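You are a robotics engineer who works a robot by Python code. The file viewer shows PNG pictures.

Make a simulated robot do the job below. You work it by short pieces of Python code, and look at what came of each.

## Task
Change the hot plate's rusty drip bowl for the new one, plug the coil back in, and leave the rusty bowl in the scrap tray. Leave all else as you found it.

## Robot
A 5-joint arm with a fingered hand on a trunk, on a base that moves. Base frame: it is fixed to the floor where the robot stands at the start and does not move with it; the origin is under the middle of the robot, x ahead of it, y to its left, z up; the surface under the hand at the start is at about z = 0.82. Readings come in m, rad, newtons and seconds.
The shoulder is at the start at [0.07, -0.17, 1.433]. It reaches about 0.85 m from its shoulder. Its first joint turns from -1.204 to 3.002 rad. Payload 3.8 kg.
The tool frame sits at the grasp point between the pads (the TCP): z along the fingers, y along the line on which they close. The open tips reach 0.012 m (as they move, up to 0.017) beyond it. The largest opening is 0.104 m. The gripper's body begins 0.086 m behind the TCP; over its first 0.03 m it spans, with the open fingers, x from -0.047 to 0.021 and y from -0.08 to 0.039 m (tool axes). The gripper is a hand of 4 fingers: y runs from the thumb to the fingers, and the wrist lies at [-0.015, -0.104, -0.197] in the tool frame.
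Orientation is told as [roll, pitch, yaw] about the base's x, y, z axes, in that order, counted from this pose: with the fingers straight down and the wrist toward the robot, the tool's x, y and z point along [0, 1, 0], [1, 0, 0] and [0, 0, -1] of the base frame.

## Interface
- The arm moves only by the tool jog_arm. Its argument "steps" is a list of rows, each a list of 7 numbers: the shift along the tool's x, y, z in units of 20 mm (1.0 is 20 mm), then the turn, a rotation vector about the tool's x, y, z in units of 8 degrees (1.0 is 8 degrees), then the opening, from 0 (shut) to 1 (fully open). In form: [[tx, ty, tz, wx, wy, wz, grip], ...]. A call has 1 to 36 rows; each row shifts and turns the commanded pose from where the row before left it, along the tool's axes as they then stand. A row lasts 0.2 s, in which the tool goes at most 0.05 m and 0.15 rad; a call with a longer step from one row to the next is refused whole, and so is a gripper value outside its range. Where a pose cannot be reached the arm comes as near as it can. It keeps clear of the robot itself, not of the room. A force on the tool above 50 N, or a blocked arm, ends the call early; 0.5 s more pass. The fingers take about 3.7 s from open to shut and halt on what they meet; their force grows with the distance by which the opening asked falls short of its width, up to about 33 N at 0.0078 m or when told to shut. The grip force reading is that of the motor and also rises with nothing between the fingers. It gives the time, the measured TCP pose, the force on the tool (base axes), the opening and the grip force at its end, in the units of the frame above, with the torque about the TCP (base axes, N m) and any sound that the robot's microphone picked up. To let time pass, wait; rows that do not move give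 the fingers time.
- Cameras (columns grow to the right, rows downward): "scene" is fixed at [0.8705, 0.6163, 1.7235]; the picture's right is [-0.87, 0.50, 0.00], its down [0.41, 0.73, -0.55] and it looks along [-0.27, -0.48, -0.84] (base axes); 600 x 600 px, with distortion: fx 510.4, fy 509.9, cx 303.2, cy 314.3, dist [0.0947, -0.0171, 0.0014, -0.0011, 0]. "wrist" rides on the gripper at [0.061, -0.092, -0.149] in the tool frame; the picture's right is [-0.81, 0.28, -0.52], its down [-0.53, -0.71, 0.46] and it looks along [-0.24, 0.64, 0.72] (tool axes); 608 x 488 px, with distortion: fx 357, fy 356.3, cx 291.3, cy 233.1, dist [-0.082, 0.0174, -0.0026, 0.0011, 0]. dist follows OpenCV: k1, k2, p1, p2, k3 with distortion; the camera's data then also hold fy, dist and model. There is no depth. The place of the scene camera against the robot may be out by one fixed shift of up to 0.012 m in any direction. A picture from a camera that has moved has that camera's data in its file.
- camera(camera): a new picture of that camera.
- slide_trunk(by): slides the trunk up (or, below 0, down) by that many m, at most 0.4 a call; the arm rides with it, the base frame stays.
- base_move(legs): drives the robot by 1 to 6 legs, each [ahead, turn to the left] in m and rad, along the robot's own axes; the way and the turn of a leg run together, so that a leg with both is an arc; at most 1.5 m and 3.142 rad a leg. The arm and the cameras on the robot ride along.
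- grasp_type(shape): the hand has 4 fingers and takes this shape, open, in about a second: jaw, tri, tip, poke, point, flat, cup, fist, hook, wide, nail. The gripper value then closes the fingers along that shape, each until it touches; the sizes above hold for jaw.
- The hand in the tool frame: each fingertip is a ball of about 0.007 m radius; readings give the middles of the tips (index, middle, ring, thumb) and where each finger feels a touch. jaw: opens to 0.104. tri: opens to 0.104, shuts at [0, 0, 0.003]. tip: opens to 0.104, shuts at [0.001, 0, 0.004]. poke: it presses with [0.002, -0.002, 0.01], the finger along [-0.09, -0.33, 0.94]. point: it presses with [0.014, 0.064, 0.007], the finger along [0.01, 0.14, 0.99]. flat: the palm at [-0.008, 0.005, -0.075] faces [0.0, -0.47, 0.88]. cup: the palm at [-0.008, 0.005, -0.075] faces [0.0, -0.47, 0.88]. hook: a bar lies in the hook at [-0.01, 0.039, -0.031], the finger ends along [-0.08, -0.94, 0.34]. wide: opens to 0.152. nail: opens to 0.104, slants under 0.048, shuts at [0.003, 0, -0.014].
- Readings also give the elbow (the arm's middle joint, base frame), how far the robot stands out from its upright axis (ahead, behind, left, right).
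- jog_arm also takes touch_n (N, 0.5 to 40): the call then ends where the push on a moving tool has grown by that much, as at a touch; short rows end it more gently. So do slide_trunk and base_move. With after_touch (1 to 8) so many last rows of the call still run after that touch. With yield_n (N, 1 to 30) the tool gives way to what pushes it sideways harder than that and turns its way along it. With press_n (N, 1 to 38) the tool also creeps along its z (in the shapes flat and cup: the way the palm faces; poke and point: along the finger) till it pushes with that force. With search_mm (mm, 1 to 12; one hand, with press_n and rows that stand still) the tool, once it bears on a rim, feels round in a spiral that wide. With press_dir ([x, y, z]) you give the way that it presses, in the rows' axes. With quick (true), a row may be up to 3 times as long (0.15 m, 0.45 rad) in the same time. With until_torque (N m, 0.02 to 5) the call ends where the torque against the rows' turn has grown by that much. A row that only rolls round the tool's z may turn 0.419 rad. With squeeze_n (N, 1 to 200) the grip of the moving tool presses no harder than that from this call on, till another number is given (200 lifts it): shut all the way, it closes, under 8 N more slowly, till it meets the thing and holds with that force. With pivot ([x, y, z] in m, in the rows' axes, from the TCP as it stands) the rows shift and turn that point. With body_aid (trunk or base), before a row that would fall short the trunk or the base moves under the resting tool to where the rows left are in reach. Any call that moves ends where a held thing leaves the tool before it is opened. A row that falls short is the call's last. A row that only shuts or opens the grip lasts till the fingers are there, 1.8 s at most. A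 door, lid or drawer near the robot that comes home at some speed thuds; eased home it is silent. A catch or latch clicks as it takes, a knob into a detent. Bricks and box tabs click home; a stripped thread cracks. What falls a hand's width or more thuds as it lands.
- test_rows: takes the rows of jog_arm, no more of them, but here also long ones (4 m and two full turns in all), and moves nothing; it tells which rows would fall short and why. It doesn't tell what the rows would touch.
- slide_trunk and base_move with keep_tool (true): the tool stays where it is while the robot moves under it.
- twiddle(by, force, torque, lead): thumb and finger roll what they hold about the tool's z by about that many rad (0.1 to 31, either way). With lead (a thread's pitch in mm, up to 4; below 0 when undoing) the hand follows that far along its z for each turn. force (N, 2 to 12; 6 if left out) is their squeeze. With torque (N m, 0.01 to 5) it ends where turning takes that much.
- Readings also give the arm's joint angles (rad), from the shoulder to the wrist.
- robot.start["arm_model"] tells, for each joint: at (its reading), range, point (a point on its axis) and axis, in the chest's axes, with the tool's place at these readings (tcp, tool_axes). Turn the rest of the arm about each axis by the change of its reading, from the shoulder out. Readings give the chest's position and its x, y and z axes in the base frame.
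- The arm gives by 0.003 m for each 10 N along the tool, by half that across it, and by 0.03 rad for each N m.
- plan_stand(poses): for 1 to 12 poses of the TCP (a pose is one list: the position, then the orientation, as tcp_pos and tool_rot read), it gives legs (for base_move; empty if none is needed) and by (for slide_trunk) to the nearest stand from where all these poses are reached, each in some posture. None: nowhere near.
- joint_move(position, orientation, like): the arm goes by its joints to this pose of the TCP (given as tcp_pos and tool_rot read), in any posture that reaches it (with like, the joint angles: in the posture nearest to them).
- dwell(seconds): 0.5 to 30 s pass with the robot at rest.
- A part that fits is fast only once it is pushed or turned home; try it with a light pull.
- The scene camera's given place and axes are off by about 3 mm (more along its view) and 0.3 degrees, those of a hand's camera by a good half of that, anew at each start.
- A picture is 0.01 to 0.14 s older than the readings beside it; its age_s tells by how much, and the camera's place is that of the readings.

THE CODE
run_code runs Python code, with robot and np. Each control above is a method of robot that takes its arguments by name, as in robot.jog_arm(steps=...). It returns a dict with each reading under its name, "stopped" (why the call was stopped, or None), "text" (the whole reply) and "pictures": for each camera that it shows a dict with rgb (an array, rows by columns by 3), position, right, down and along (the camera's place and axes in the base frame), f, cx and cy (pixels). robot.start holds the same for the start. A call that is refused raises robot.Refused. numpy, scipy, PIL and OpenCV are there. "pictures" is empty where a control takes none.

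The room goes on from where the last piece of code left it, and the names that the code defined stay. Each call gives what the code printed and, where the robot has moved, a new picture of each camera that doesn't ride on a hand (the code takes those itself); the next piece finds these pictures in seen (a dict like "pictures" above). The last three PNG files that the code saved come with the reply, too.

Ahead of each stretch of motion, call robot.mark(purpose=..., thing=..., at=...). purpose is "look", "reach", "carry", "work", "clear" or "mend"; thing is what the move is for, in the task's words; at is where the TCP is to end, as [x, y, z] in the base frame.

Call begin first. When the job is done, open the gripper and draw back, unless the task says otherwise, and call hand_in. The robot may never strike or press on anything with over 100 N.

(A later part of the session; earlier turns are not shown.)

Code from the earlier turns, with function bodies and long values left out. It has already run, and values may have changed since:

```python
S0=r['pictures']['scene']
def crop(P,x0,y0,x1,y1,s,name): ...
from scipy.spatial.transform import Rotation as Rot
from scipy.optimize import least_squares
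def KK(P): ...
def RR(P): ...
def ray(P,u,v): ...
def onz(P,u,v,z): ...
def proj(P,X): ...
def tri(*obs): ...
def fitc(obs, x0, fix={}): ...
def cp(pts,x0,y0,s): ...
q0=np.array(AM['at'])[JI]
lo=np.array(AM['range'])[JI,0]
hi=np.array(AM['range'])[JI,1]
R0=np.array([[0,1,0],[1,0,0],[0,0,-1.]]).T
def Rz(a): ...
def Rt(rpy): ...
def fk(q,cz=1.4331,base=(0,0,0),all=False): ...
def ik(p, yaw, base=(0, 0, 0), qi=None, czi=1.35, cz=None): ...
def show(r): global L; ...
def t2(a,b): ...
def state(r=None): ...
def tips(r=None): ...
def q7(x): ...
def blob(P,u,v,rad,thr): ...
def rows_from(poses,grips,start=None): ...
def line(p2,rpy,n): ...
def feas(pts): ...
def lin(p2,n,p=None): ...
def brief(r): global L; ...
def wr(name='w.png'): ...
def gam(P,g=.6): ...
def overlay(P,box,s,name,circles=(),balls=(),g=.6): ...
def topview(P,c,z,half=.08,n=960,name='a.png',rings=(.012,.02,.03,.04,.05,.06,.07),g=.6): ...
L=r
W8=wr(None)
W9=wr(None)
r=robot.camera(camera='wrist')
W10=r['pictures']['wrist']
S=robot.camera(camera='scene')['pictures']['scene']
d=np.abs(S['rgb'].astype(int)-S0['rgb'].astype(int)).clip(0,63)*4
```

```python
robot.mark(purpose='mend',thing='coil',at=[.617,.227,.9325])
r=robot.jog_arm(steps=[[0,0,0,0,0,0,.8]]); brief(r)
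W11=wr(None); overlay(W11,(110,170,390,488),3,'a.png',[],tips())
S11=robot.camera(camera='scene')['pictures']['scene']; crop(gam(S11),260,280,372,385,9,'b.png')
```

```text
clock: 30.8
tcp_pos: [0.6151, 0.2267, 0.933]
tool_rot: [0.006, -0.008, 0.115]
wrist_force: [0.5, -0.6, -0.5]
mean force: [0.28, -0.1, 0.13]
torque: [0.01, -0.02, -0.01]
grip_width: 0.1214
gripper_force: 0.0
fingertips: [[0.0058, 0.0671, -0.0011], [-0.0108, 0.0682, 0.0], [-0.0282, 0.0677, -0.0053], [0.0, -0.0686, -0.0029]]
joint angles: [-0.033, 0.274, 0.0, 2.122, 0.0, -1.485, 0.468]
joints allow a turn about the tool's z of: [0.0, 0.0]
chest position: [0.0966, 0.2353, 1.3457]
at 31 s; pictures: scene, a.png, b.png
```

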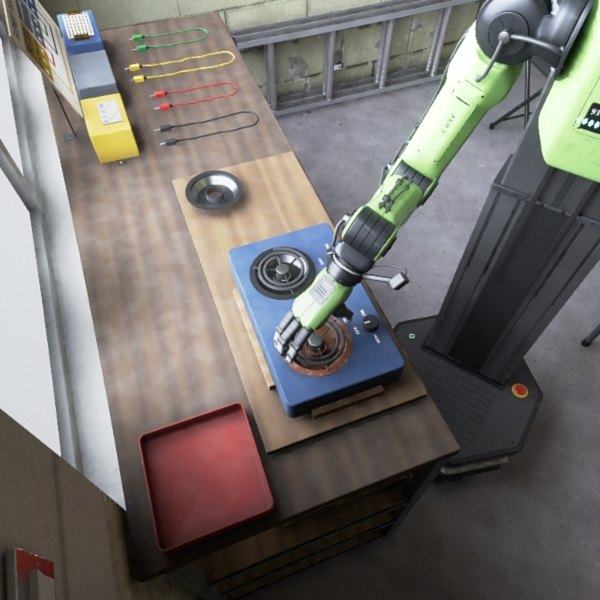

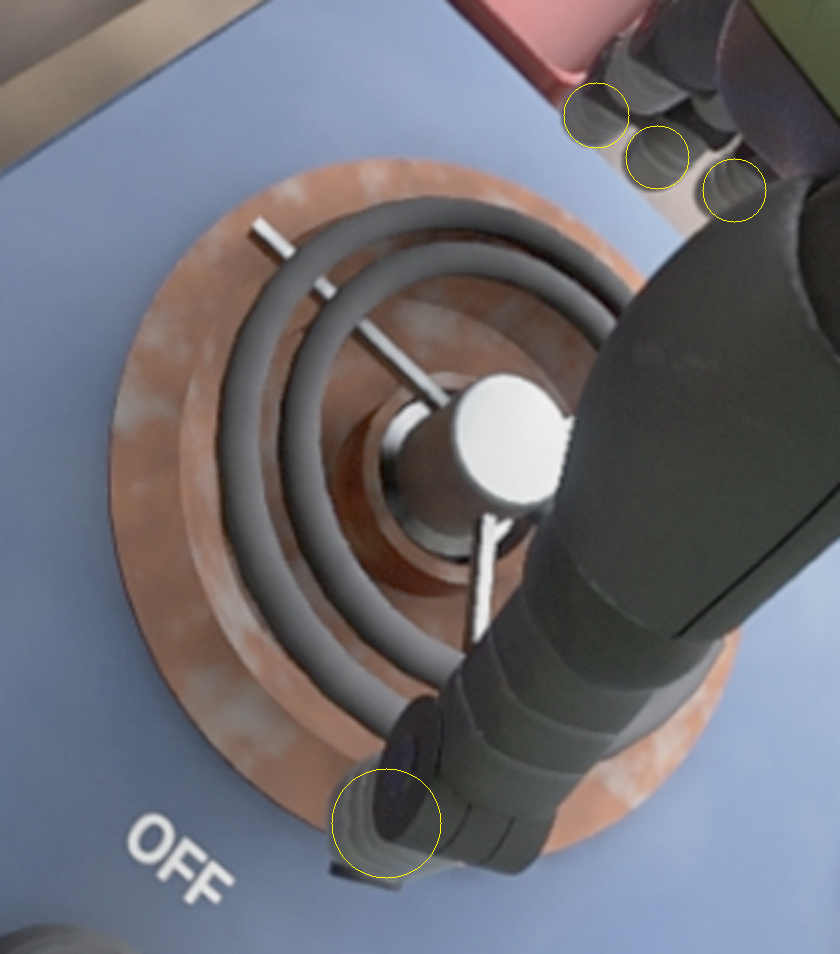

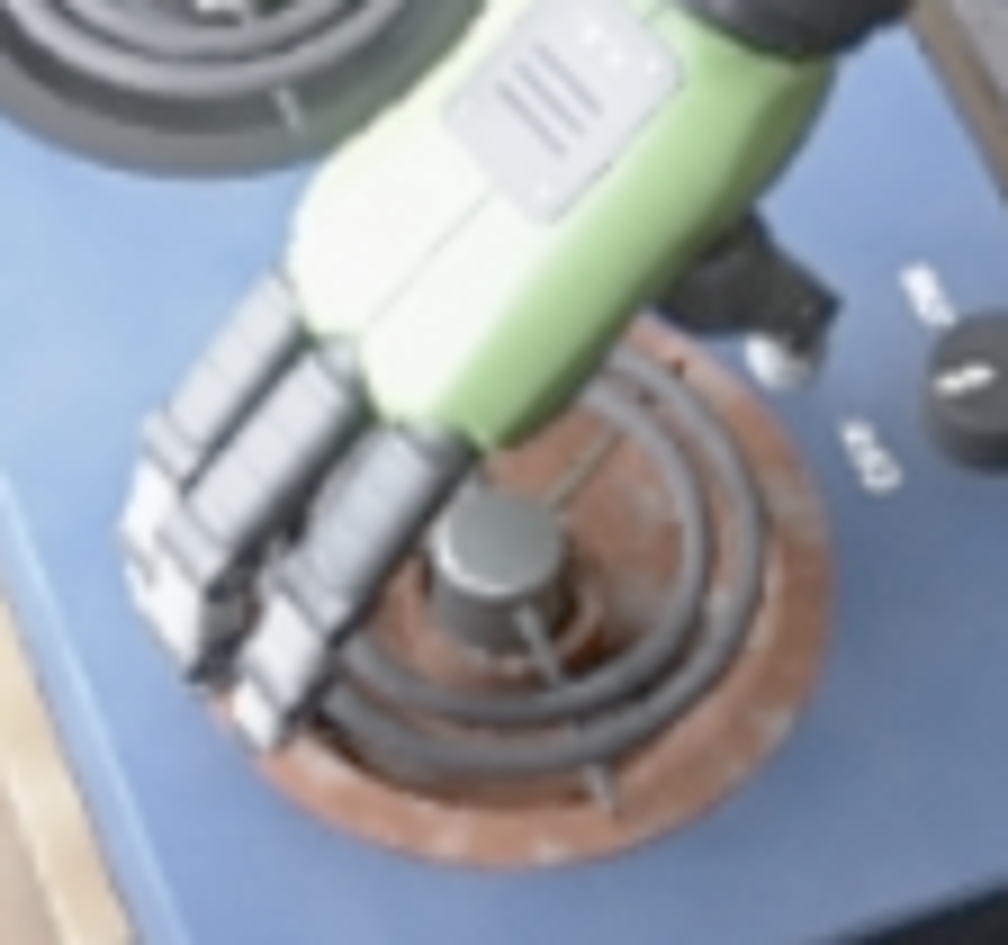

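```python
h11=cp([(454,432),(462,400),(482,379),(505,373),(535,382),(558,408),(463,468),(485,494),(515,506),(540,502)],110,170,3)
f11=cp([(108,470),(125,350),(185,245),(280,180),(400,158),(520,188),(610,255),(130,600),(200,730),(300,820),(560,848),(660,795),(725,705)],110,170,3)
print(fitc([(W11,f11)],[.6,.2,.9,.06],{'z':.905}))
for z in (.917,.919,.921): print(fitc([(W11,h11)],[.6,.2,.9,.012],{'z':z}))
def ik(p,yaw,base=(0,0,0),qi=None,cz=1.35,tilt=np.eye(3)):
    qi=q0 if qi is None else qi
    def res(x):
        P,R=fk(x[:5],cz,base)
        return np.r_[P-p,.3*Rot.from_matrix(R@(Rt([0,0,x[5]])@tilt).T).as_rotvec()]
    s=least_squares(res,np.r_[np.clip(qi,lo+1e-3,hi-1e-3),yaw],bounds=(np.r_[lo,-4],np.r_[hi,4]))
    return s.x,np.linalg.norm(s.fun)
def feas(pts,rp=(0,0)):
    q,cz,bs=state(); p,R=fk(q,cz,bs); off=np.array(L['tcp_pos'])-p
    x=np.r_[q,L['tool_rot'][2]]; out=[]; rp0=np.array(L['tool_rot'][:2])
    for i,P in enumerate(pts):
        a=rp0+(np.array(rp)-rp0)*(i+1)/len(pts)
        x,e=ik(np.array(P)-off,x[5],bs,qi=x[:5],cz=cz,tilt=R0.T@Rt([a[0],a[1],0]))
        assert e<1e-3,(P,x,e)
        out.append((np.array(P),Rt([a[0],a[1],x[5]])))
    print('yaw %.3f -> %.3f'%(L['tool_rot'][2],x[5]),'q',x[:5].round(2))
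    return out
robot.mark(purpose='mend',thing='coil',at=[.6125,.2225,.914])
r=robot.jog_arm(steps=rows_from(feas(lin([.6125,.2225,.93],2),(0,-.02)),.77)); brief(r)
r=robot.slide_trunk(by=float(.911-L['tcp_pos'][2]),touch_n=2.5); brief(r); print(tips())
W12=wr(None); overlay(W12,(110,170,390,488),3,'a.png',[],tips())
```

```text
(array([0.6144, 0.2203, 0.905 , 0.0674]), np.float64(1.3896994181319595))
(array([0.6173, 0.2198, 0.917 , 0.0126]), np.float64(0.35846732713103324))
(array([0.6161, 0.2205, 0.919 , 0.0124]), np.float64(0.3584673271310115))
(array([0.6149, 0.2212, 0.921 , 0.0123]), np.float64(0.3584673271309942))
yaw 0.115 -> 0.122 q [-0.06  0.28  2.13 -1.46  0.47]
clock: 31.7
tcp_pos: [0.6131, 0.2216, 0.9299]
tool_rot: [-0.004, -0.017, 0.127]
wrist_force: [-0.7, -0.5, 1.2]
torque: [-0.01, 0.06, -0.02]
grip_width: 0.1071
gripper_force: 0.1
fingertips: [[0.0061, 0.0532, 0.0034], [-0.0115, 0.0588, 0.001], [-0.0269, 0.0661, -0.0028], [0.0004, -0.0462, 0.0032]]
touch: [-, -, -, [0.0017, -0.0493, 0.0095]]
joint angles: [-0.058, 0.284, 0.0, 2.131, 0.0, -1.463, 0.468]
joints allow a turn about the tool's z of: [0.0, 0.0]
chest position: [0.0965, 0.2353, 1.3458]
clock: 33.5
tcp_pos: [0.6129, 0.2222, 0.9111]
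tool_rot: [-0.002, -0.017, 0.127]
wrist_force: [-0.2, -0.2, 1.3]
torque: [-0.03, 0.02, -0.02]
grip_width: 0.1178
gripper_force: 0.1
fingertips: [[0.0056, 0.0646, -0.0011], [-0.011, 0.0658, 0.0001], [-0.0269, 0.0661, -0.0028], [0.0004, -0.0662, -0.0022]]
touch: [-, [-0.0112, 0.0655, 0.0066], -, [-0.0002, -0.0628, 0.0043]]
joint angles: [-0.056, 0.284, 0.0, 2.131, 0.0, -1.464, 0.466]
chest position: [0.0967, 0.2372, 1.3288]
[[0.6762 0.2359 0.9133]
 [0.6796 0.2196 0.9121]
 [0.6818 0.2039 0.9151]
 [0.5472 0.2142 0.9122]]
at 33 s; pictures: scene, a.png
```

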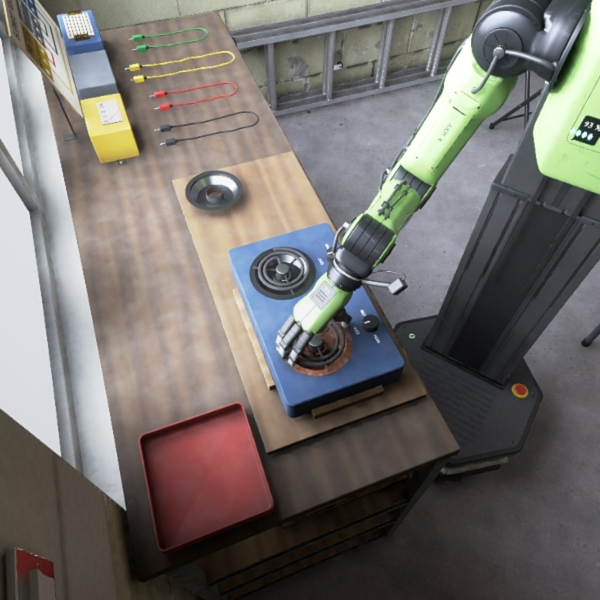

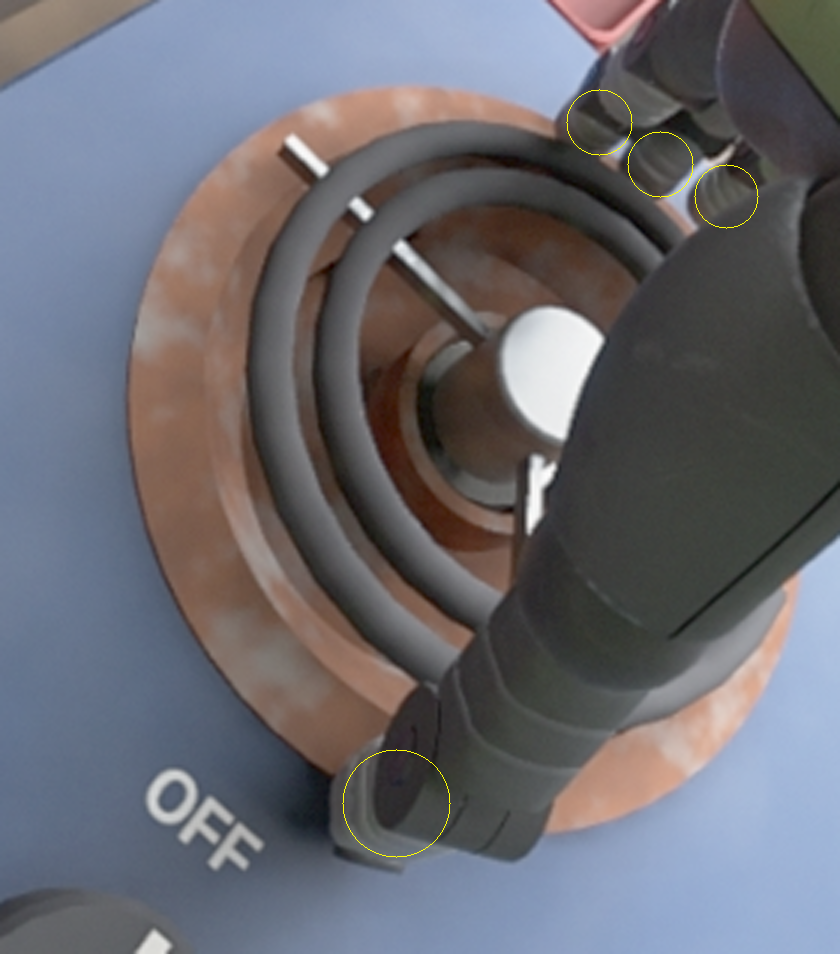

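```python
robot.mark(purpose='mend',thing='coil',at=[.613,.222,.914])
r=robot.jog_arm(steps=[[0,0,-.1,0,0,0,.70],[0,0,0,0,0,0,.6]],squeeze_n=15); brief(r); print(tips())
G13=L
W13=wr(None); overlay(W13,(110,170,390,488),3,'a.png',[],tips())
```

```text
clock: 34.7
tcp_pos: [0.6127, 0.2222, 0.9139]
tool_rot: [-0.005, -0.012, 0.124]
wrist_force: [0.8, -0.9, 6.2]
torque: [0.0, 0.22, 0.02]
grip_width: 0.0985
gripper_force: 14.8
fingertips: [[0.0065, 0.0588, 0.0025], [-0.0126, 0.0652, 0.0009], [-0.0273, 0.0571, -0.0002], [-0.0005, -0.0574, 0.0005]]
touch: [[0.0056, 0.0541, -0.0018], [-0.0101, 0.0672, 0.0091], -, [-0.0007, -0.0556, 0.0019]]
joint angles: [-0.047, 0.279, 0.0, 2.135, 0.0, -1.484, 0.461]
joints allow a turn about the tool's z of: [0.0, 0.0]
chest position: [0.0966, 0.237, 1.3289]
[[0.6703 0.2359 0.9121]
 [0.679  0.2178 0.9138]
 [0.6727 0.2022 0.9149]
 [0.5558 0.2146 0.9127]]
at 35 s; pictures: scene, a.png
```

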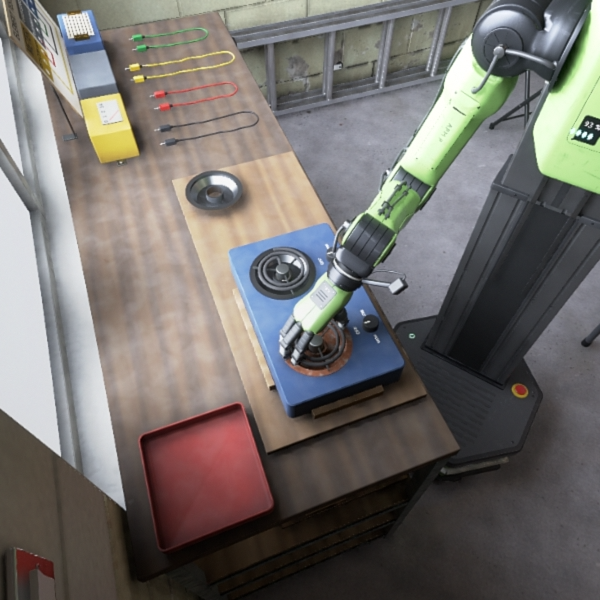

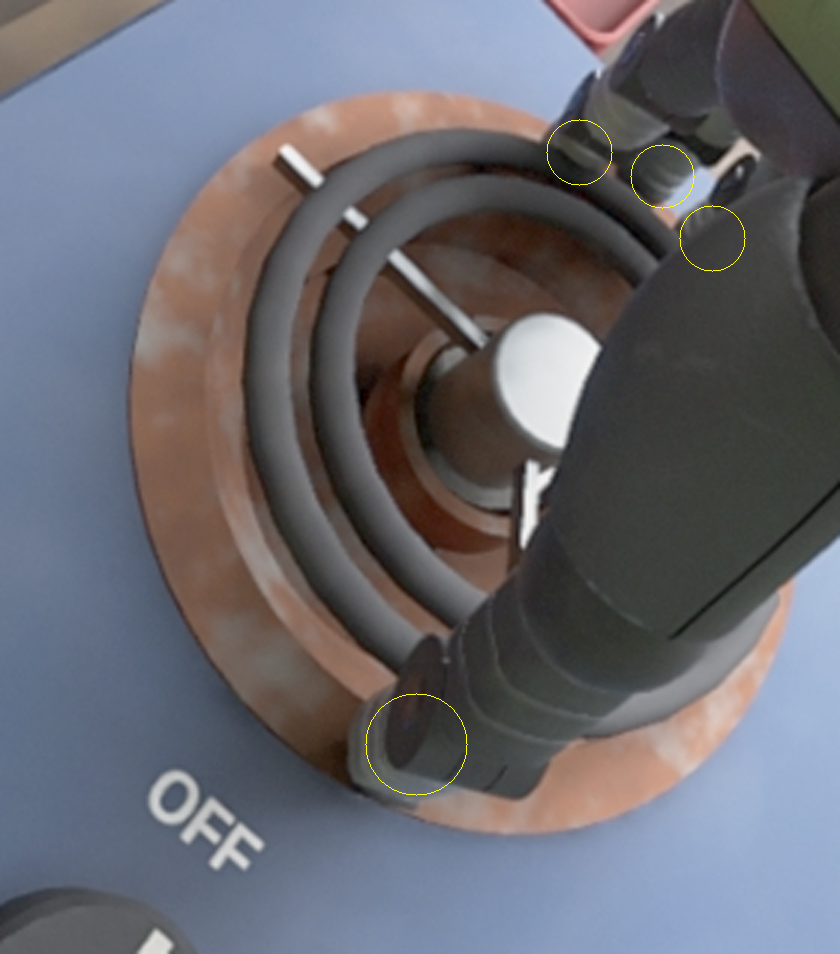

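```python
robot.mark(purpose='carry',thing='coil',at=[.613,.222,.917])
r=robot.jog_arm(steps=[[0,0,-.1,0,0,0,.6]]+[[0,0,0,0,0,0,.6]]*3); brief(r); print(tips())
W14=wr(None); overlay(W14,(110,170,390,488),3,'a.png',[],tips())
```

```text
clock: 35.6
tcp_pos: [0.6125, 0.2237, 0.9148]
tool_rot: [-0.007, -0.01, 0.124]
wrist_force: [1.4, -0.4, 3.1]
mean force: [1.34, -0.55, 3.45]
torque: [-0.06, 0.26, 0.0]
grip_width: 0.1005
gripper_force: 14.9
fingertips: [[0.0065, 0.0588, 0.0025], [-0.012, 0.0646, 0.0014], [-0.0273, 0.0571, -0.0002], [-0.0011, -0.0568, 0.0023]]
touch: [[0.0058, 0.0542, -0.0017], [-0.0105, 0.0676, 0.0091], -, [0.0002, -0.0516, -0.0008]]
joint angles: [-0.045, 0.281, 0.0, 2.136, 0.0, -1.487, 0.463]
joints allow a turn about the tool's z of: [0.0, 0.0]
chest position: [0.0968, 0.2372, 1.3288]
[[0.6701 0.2374 0.9128]
 [0.6781 0.2198 0.9141]
 [0.6725 0.2037 0.9158]
 [0.5563 0.2156 0.9119]]
at 36 s; pictures: scene, a.png
```

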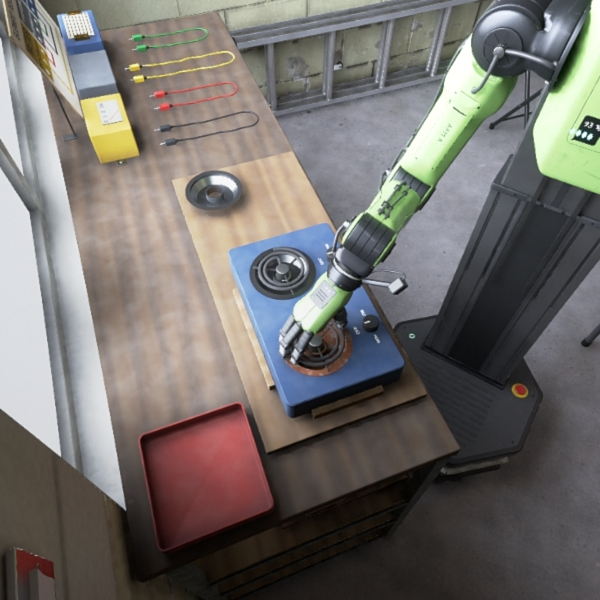

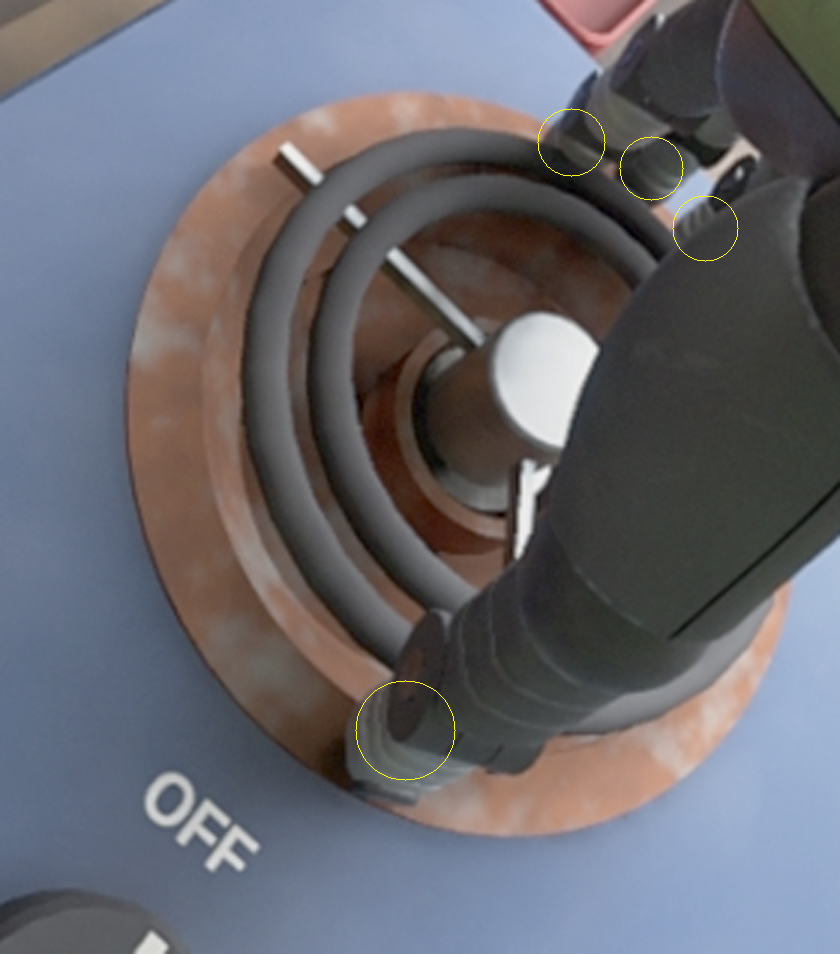

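```python
robot.mark(purpose='carry',thing='coil',at=[.613,.222,.92])
r=robot.jog_arm(steps=[[0,0,-.08,0,0,0,.6]]*3+[[0,0,0,0,0,0,.6]]*2); brief(r); print(tips())
W15=wr(None); overlay(W15,(110,170,390,488),3,'a.png',[],tips())
```

```text
clock: 36.7
tcp_pos: [0.6118, 0.2225, 0.917]
tool_rot: [-0.003, -0.017, 0.125]
wrist_force: [-0.1, -0.3, -4.5]
mean force: [0.27, -0.36, -4.09]
torque: [-0.05, 0.19, 0.01]
grip_width: 0.1005
gripper_force: 14.9
fingertips: [[0.0065, 0.0588, 0.0025], [-0.0108, 0.0651, 0.0011], [-0.0273, 0.0571, -0.0002], [-0.0006, -0.0578, 0.0018]]
touch: [[0.0063, 0.0545, -0.0005], [-0.009, 0.0684, 0.0093], -, [0.0005, -0.0504, -0.0015]]
joint angles: [-0.047, 0.284, 0.0, 2.147, 0.0, -1.491, 0.464]
joints allow a turn about the tool's z of: [0.0, 0.0]
chest position: [0.0971, 0.2358, 1.327]
[[0.6694 0.2363 0.9155]
 [0.6777 0.2199 0.917 ]
 [0.6718 0.2025 0.9183]
 [0.5546 0.2147 0.9142]]
at 37 s; pictures: scene, a.png
```

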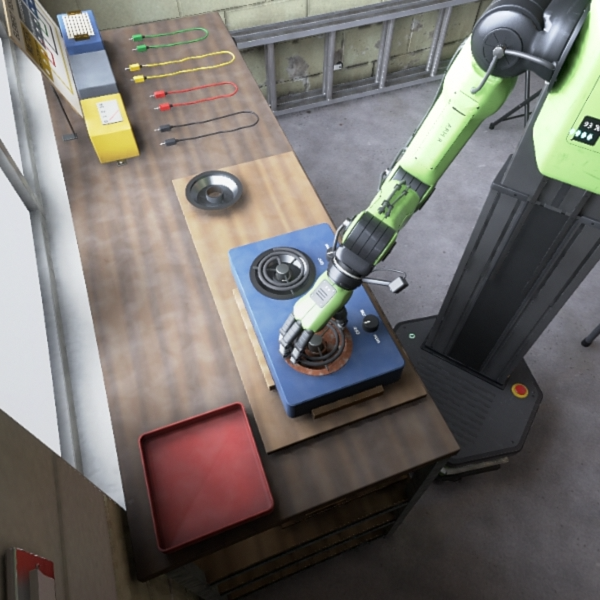

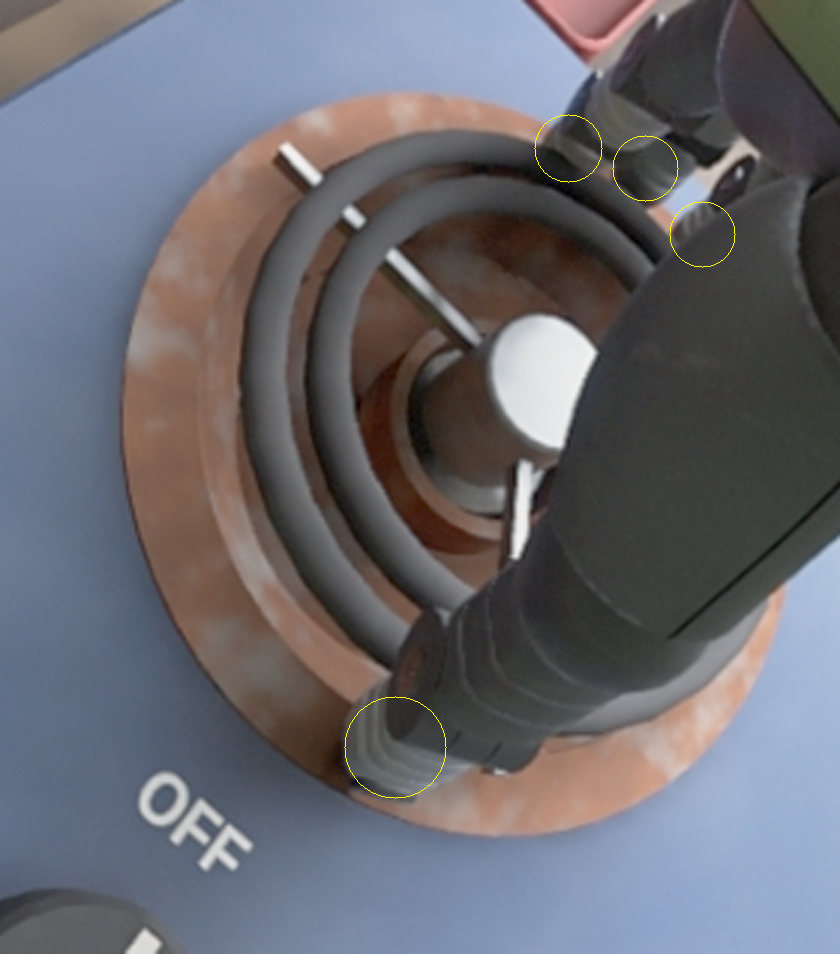

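```python
robot.mark(purpose='carry',thing='coil',at=[.612,.222,.923])
r=robot.jog_arm(steps=[[0,0,-.05,.04,0,0,.6]]*3+[[0,0,0,0,0,0,.6]]*2); brief(r); print(tips())
W16=wr(None); overlay(W16,(110,170,390,488),3,'a.png',[],tips())
S=robot.camera(camera='scene')['pictures']['scene']; crop(gam(S),260,280,372,385,9,'b.png')
```

```text
clock: 38.1
tcp_pos: [0.6129, 0.2241, 0.9214]
tool_rot: [-0.007, -0.007, 0.124]
wrist_force: [1.6, -2.0, -2.7]
mean force: [0.28, -1.68, -3.38]
torque: [-0.07, 0.11, 0.0]
grip_width: 0.1004
gripper_force: 14.5
fingertips: [[0.0068, 0.0602, 0.0021], [-0.0125, 0.0654, 0.0022], [-0.0289, 0.0557, 0.0009], [-0.0008, -0.0559, 0.0022]]
touch: [[0.0059, 0.0548, 0.0001], [-0.0112, 0.0681, 0.0087], -, [-0.0003, -0.0513, -0.0013]]
joint angles: [-0.033, 0.279, 0.0, 2.152, 0.0, -1.518, 0.459]
joints allow a turn about the tool's z of: [0.0, 0.0]
chest position: [0.0973, 0.2355, 1.3271]
[[0.6718 0.2383 0.9197]
 [0.6794 0.2198 0.9197]
 [0.6718 0.2023 0.9211]
 [0.5575 0.2164 0.9188]]
at 38 s; pictures: scene, a.png, b.png
```

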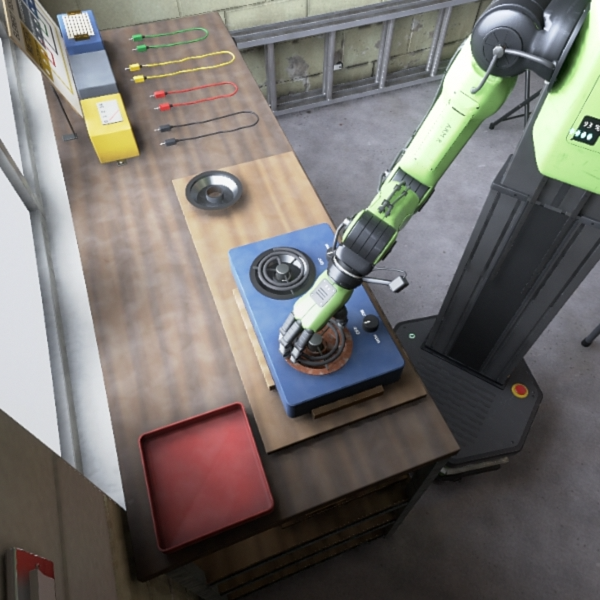

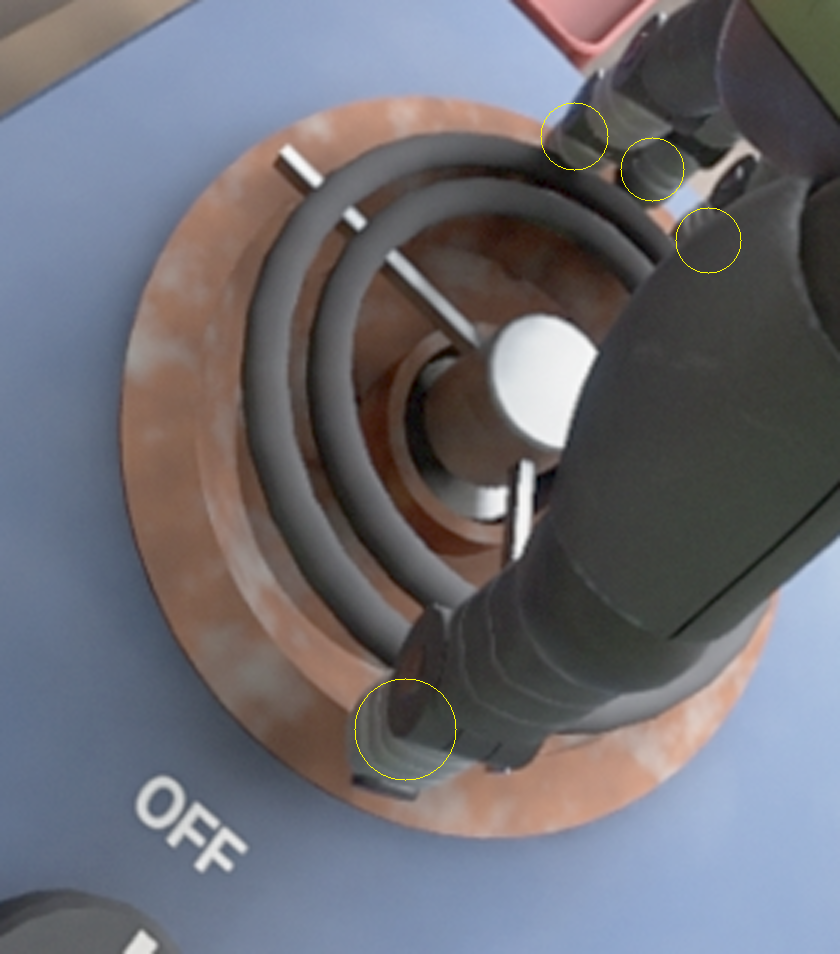

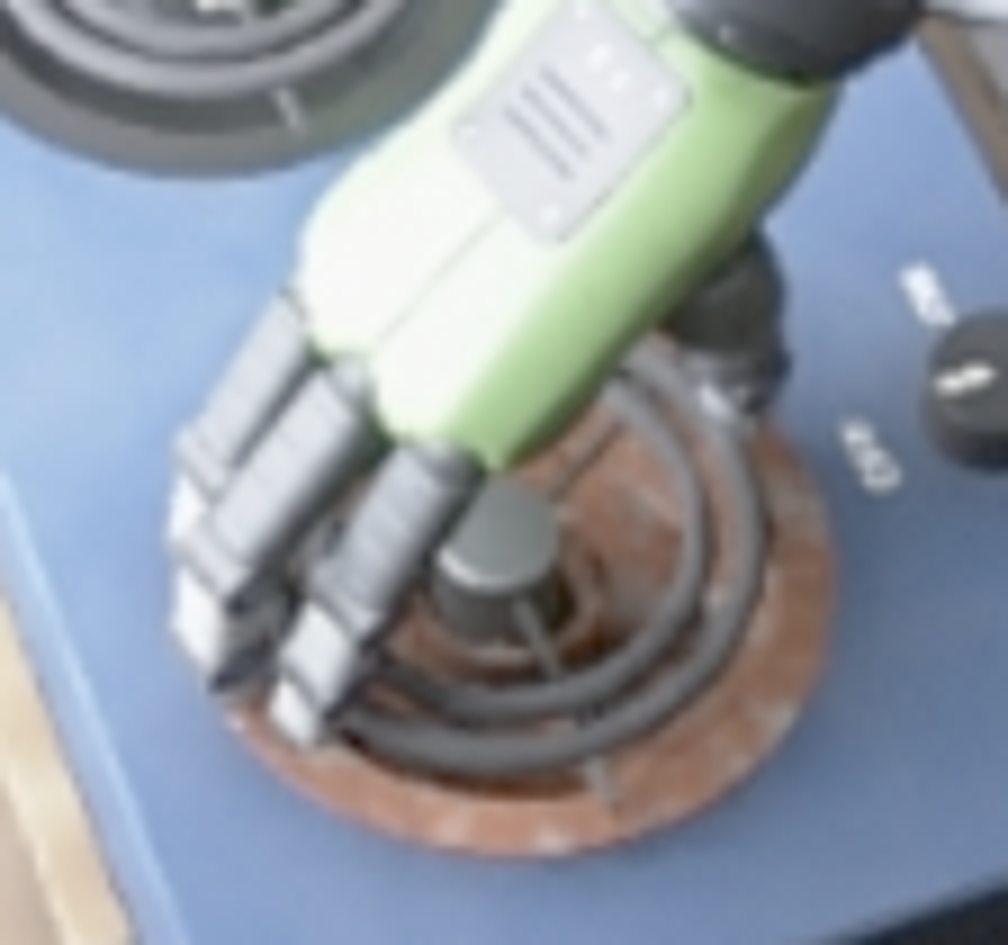

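```python
robot.mark(purpose='mend',thing='coil',at=[.612,.2225,.9165])
r=robot.jog_arm(steps=[[-.02,0,.1,-.015,0,0,.6]]*3+[[0,0,0,0,0,0,.81]]); brief(r); print(tips())
W17=wr(None); overlay(W17,(110,170,390,488),3,'a.png',[],tips())
S=robot.camera(camera='scene')['pictures']['scene']; crop(gam(S),260,280,372,385,9,'b.png')
```

```text
clock: 40.1
tcp_pos: [0.6122, 0.2222, 0.9158]
tool_rot: [-0.008, -0.012, 0.121]
wrist_force: [0.5, -0.6, -0.3]
torque: [-0.02, -0.02, 0.02]
grip_width: 0.124
gripper_force: 0.0
fingertips: [[0.0061, 0.0677, -0.0029], [-0.0108, 0.0689, -0.0022], [-0.0283, 0.0685, -0.0049], [0.0001, -0.0698, -0.004]]
joint angles: [-0.044, 0.284, 0.0, 2.142, 0.0, -1.496, 0.464]
joints allow a turn about the tool's z of: [0.0, 0.0]
chest position: [0.0966, 0.236, 1.327]
[[0.6786 0.2364 0.9195]
 [0.6819 0.2198 0.9189]
 [0.6835 0.2024 0.9217]
 [0.5429 0.2139 0.919 ]]
at 40 s; pictures: scene, a.png, b.png
```

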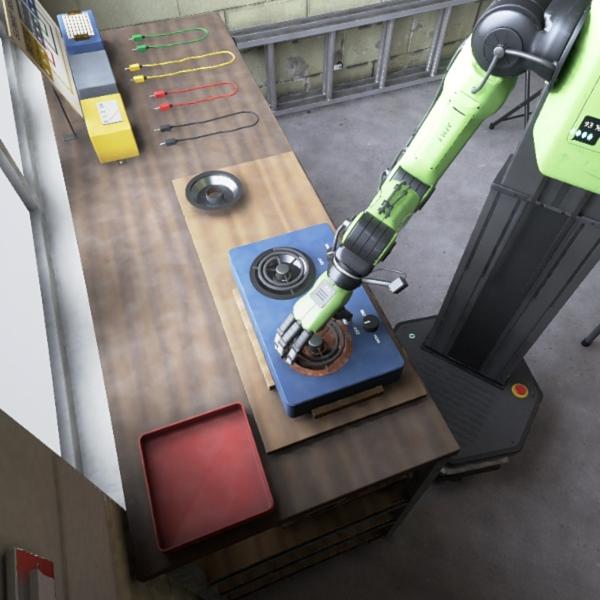

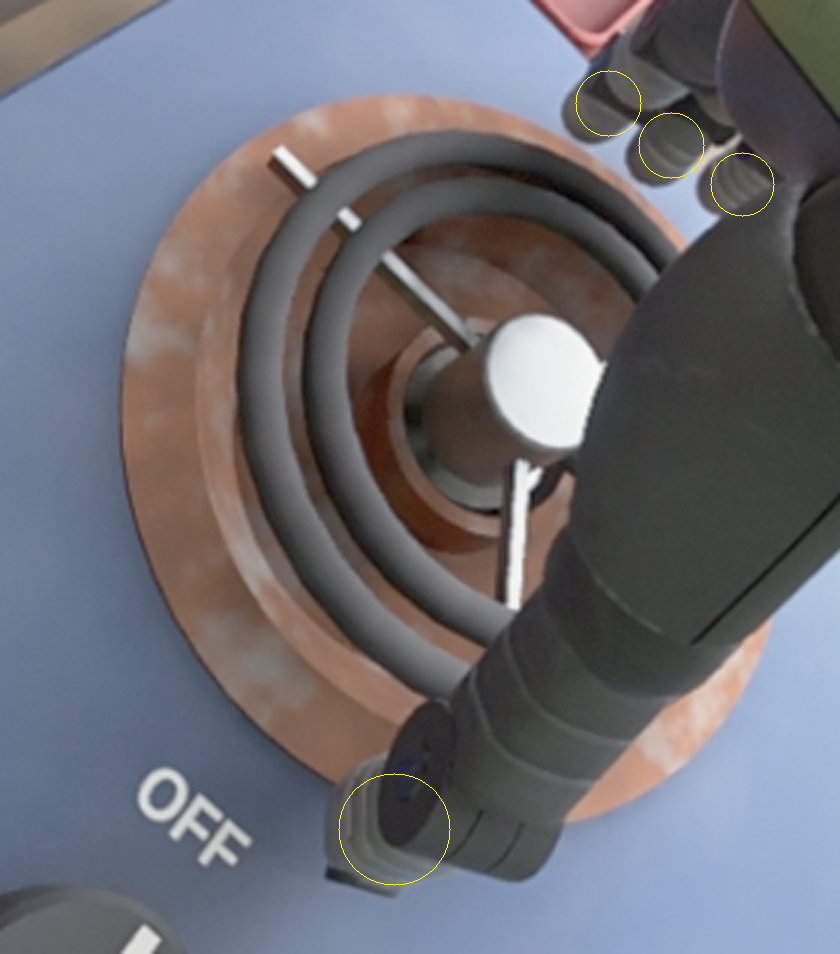

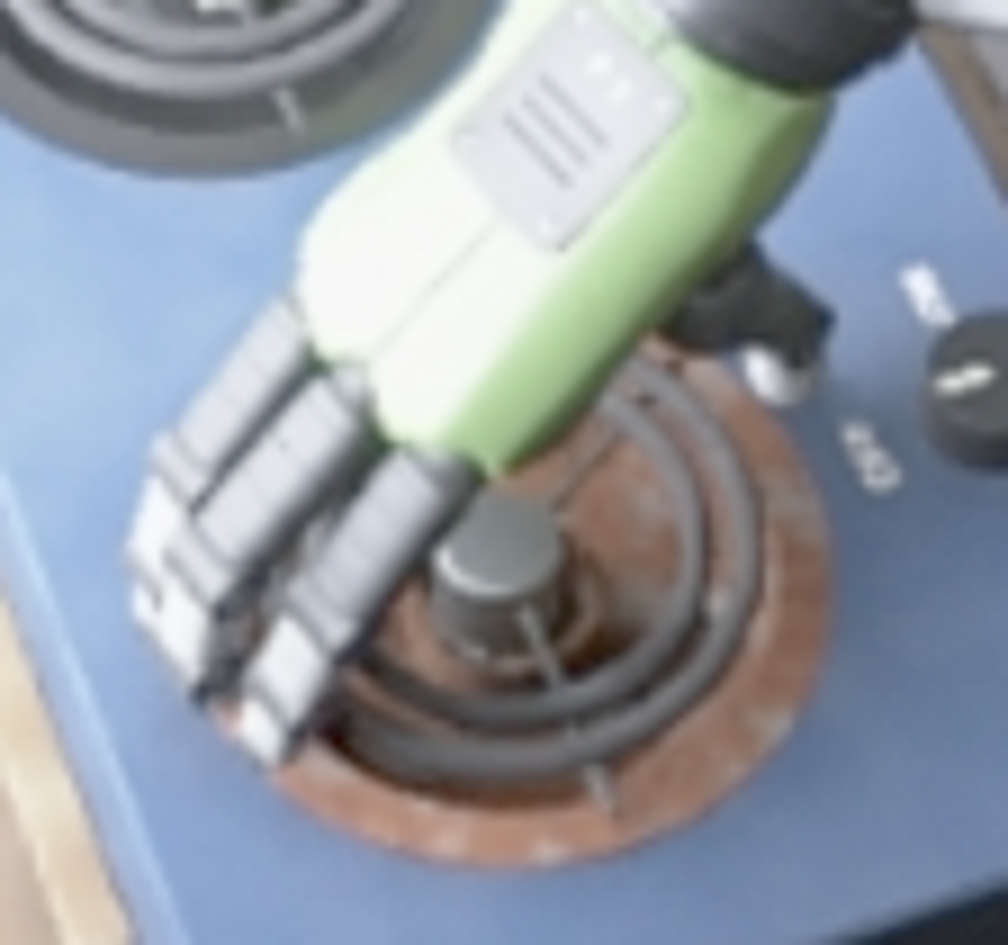

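```python
robot.mark(purpose='mend',thing='coil',at=[.612,.2222,.916])
r=robot.jog_arm(steps=[[0,0,0,0,0,0,.58]],squeeze_n=18); brief(r); print(tips())
G18=L
W18=wr(None); overlay(W18,(110,170,390,488),3,'a.png',[],tips())
```

```text
clock: 41.4
tcp_pos: [0.6136, 0.2232, 0.9172]
tool_rot: [-0.008, -0.012, 0.121]
wrist_force: [3.2, -1.4, 2.5]
mean force: [0.85, -0.01, 1.16]
torque: [0.03, 0.03, 0.02]
grip_width: 0.1024
gripper_force: 18.3
fingertips: [[0.006, 0.0584, 0.0022], [-0.0122, 0.0581, 0.0044], [-0.0272, 0.0524, 0.0005], [-0.0001, -0.0585, 0.0015]]
touch: [[0.0067, 0.0528, 0.0011], [-0.0098, 0.0534, 0.0036], [-0.0264, 0.0486, 0.0022], [0.0014, -0.0528, 0.001]]
joint angles: [-0.04, 0.283, 0.0, 2.143, 0.0, -1.499, 0.463]
joints allow a turn about the tool's z of: [0.0, 0.0]
chest position: [0.0972, 0.2357, 1.3271]
heard: snap
[[0.6709 0.2362 0.9157]
 [0.6728 0.2181 0.9136]
 [0.6689 0.2025 0.9175]
 [0.5556 0.216  0.915 ]]
at 41 s; pictures: scene, a.png
```

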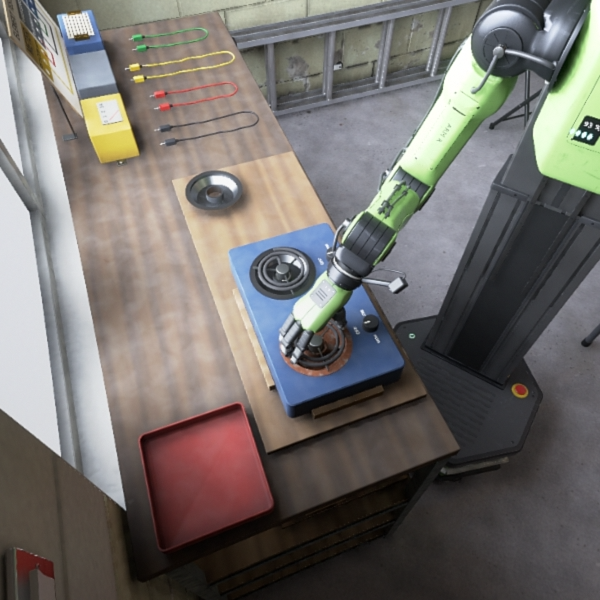

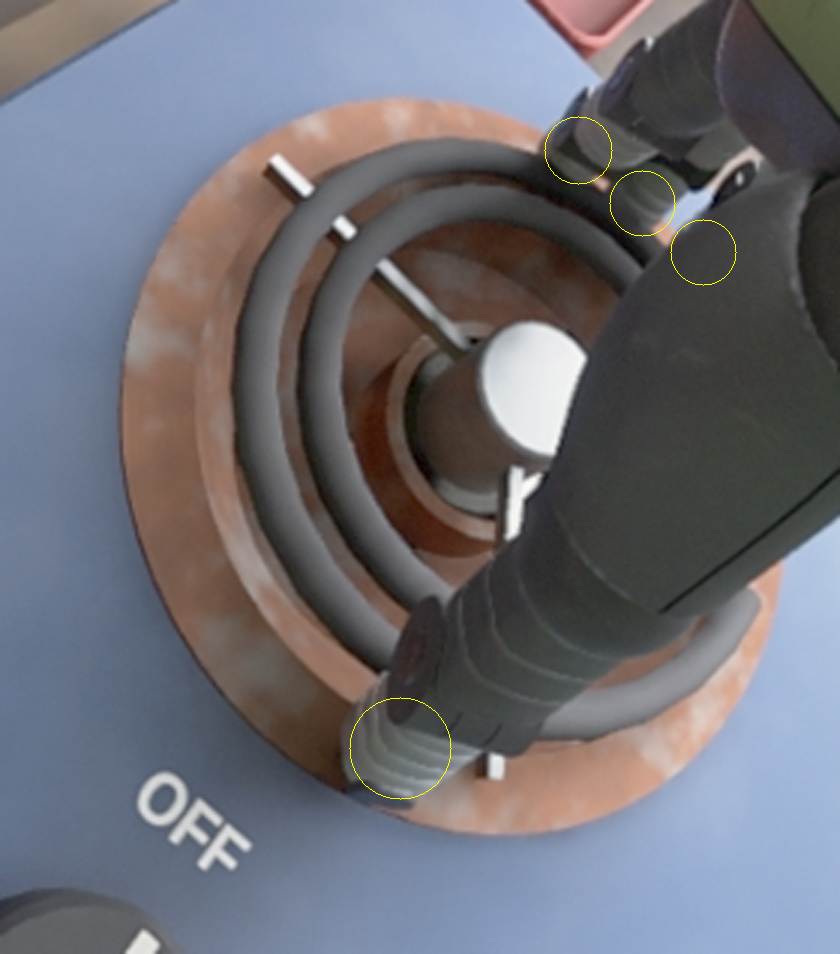

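```python
robot.mark(purpose='mend',thing='coil',at=[.613,.2225,.914])
r=robot.jog_arm(steps=[[0,0,0,0,0,0,.58]]*2+[[0,0,.06,-.055,0,0,.58]]*2+[[0,0,0,0,0,0,.58]]*2,squeeze_n=2); brief(r); print(tips())
r=robot.jog_arm(steps=[[0,0,0,0,0,0,.55]]*4,squeeze_n=28); brief(r); print(tips())
G19=L
W19=wr(None); overlay(W19,(110,170,390,488),3,'a.png',[],tips())
```

```text
clock: 43.1
tcp_pos: [0.6132, 0.2221, 0.9154]
tool_rot: [0.002, -0.027, 0.121]
wrist_force: [3.1, -1.6, 4.9]
mean force: [1.99, 0.28, 3.4]
torque: [-0.02, 0.06, -0.06]
grip_width: 0.0976
gripper_force: 2.0
fingertips: [[0.0061, 0.0594, 0.0027], [-0.0113, 0.0583, 0.0038], [-0.0272, 0.0524, 0.0005], [-0.0001, -0.0602, 0.0009]]
touch: [[0.0055, 0.0535, 0.0009], [-0.0083, 0.0561, 0.0063], [-0.0248, 0.0474, 0.0015], [0.0011, -0.0548, 0.0009]]
joint angles: [-0.054, 0.288, 0.0, 2.143, 0.0, -1.47, 0.475]
joints allow a turn about the tool's z of: [0.0, 0.0]
chest position: [0.0966, 0.2362, 1.3271]
[[0.6715 0.2353 0.9143]
 [0.6725 0.2179 0.9132]
 [0.6685 0.2014 0.9163]
 [0.5535 0.2147 0.9129]]
clock: 44.3
tcp_pos: [0.6123, 0.2228, 0.9174]
tool_rot: [0.001, -0.022, 0.121]
wrist_force: [2.7, -2.7, 8.5]
mean force: [3.25, -1.8, 6.65]
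torque: [0.03, 0.26, 0.03]
grip_width: 0.1008
gripper_force: 27.7
fingertips: [[0.0063, 0.0579, 0.0026], [-0.0114, 0.0586, 0.004], [-0.028, 0.0521, -0.0001], [-0.001, -0.0569, 0.0021]]
touch: [[0.0059, 0.0529, 0.0015], [-0.011, 0.054, 0.0042], [-0.0262, 0.048, 0.0015], [-0.0002, -0.052, 0.0002]]
joint angles: [-0.051, 0.284, 0.0, 2.145, 0.0, -1.478, 0.471]
joints allow a turn about the tool's z of: [0.0, 0.0]
chest position: [0.0958, 0.2351, 1.3283]
[[0.6691 0.2361 0.9161]
 [0.6719 0.2186 0.9147]
 [0.6674 0.2013 0.9186]
 [0.556  0.2149 0.914 ]]
at 44 s; pictures: scene, a.png
```

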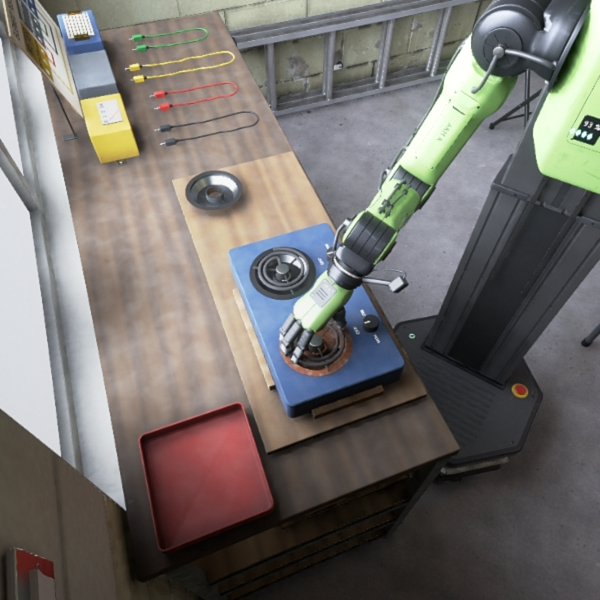

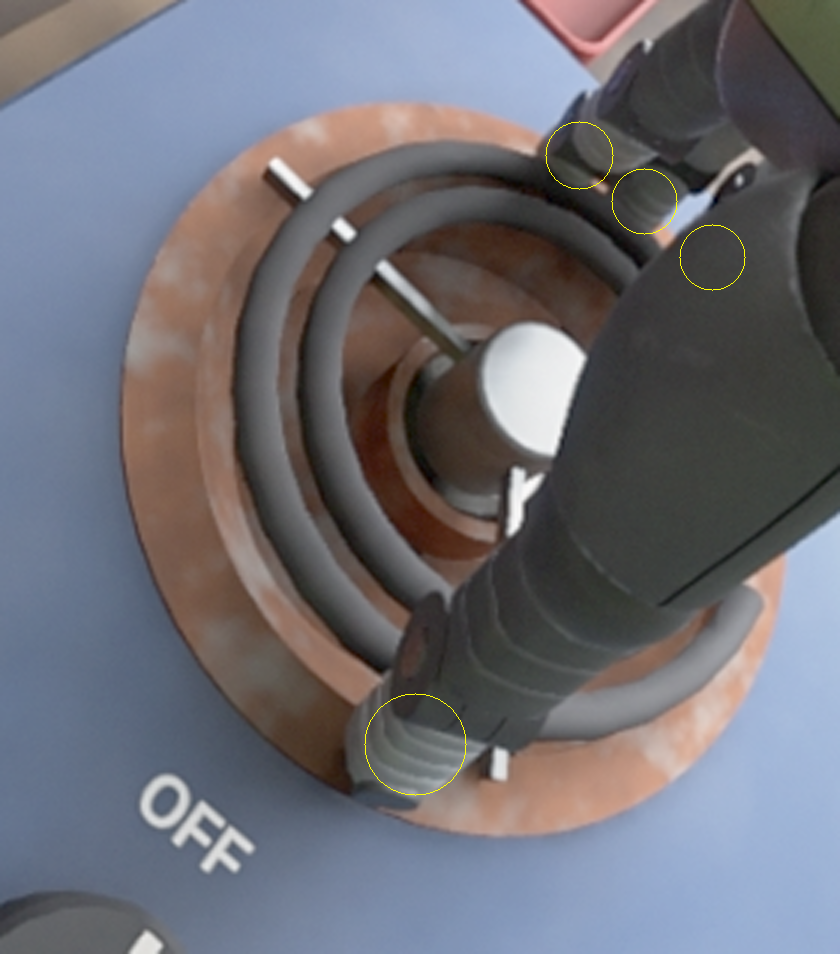

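```python
def one(r):
    global L
    L=r
    print(r['tcp_pos'],r['tool_rot'],'F',r.get('mean force',r['wrist_force']),'T',r['torque'],'w',r['grip_width'],r['gripper_force'],r.get('heard'),r['stopped'])
    print('    tips',r['fingertips'],'\n    touch',r.get('touch'))
robot.mark(purpose='work',thing='coil',at=[.613,.2225,.93])
for i in range(5):
    r=robot.jog_arm(steps=[[-.01,.01,-.05,0,0,0,.55]]*3); one(r)
    if 'pop' in r['text'] or r['stopped'] or r['wrist_force'][2]<-18: break
W20=wr(None); overlay(W20,(110,170,390,488),3,'a.png',[],tips())
S=robot.camera(camera='scene')['pictures']['scene']; crop(gam(S),260,280,372,385,9,'b.png')
```

```text
[0.6122, 0.2226, 0.9179] [0.0, -0.021, 0.12] F [4.6, -2.6, 2.8] T [0.01, 0.21, 0.0] w 0.1005 28.4 None None
    tips [[0.0063, 0.0579, 0.0026], [-0.0114, 0.0586, 0.004], [-0.028, 0.0521, -0.0001], [-0.001, -0.0569, 0.0021]] 
    touch [[0.0059, 0.054, 0.0021], [-0.0113, 0.0533, 0.004], [-0.0258, 0.0493, 0.0024], [0.0001, -0.0517, -0.0002]]
[0.613, 0.2219, 0.9187] [-0.002, -0.021, 0.12] F [1.5, -0.6, -2.6] T [0.08, 0.14, 0.06] w 0.1004 28.3 None None
    tips [[0.0069, 0.058, 0.0036], [-0.0114, 0.0586, 0.004], [-0.028, 0.0521, -0.0001], [0.0002, -0.0575, 0.0019]] 
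    touch [[0.006, 0.0527, 0.0023], [-0.0105, 0.0547, 0.0043], [-0.025, 0.0482, 0.0036], [0.0007, -0.0519, 0.0]]
[0.6095, 0.2208, 0.9311] [-0.002, -0.033, 0.119] F [-8.3, -3.1, 15.4] T [-0.08, 0.62, 0.08] w 0.0899 22.6 None None
    tips [[0.0049, 0.0383, 0.0064], [-0.0107, 0.0449, 0.0036], [-0.0273, 0.0472, 0.0008], [-0.0007, -0.0407, 0.0055]] 
    touch [[0.008, 0.0434, 0.0143], None, None, [0.0015, -0.0462, 0.0118]]
[0.6156, 0.2248, 0.9304] [-0.006, -0.026, 0.121] F [-0.2, -0.9, 3.6] T [-0.02, 0.15, 0.01] w 0.0908 6.2 None stopped in row 3: the held thing left the tool; the commanded pose is now the measured one
    tips [[0.0065, 0.0485, 0.0051], [-0.0113, 0.0499, 0.0044], [-0.0267, 0.0472, 0.0005], [-0.001, -0.0476, 0.0051]] 
    touch [None, None, None, [-0.0002, -0.0525, 0.0115]]
at 49 s; pictures: scene, a.png, b.png
```

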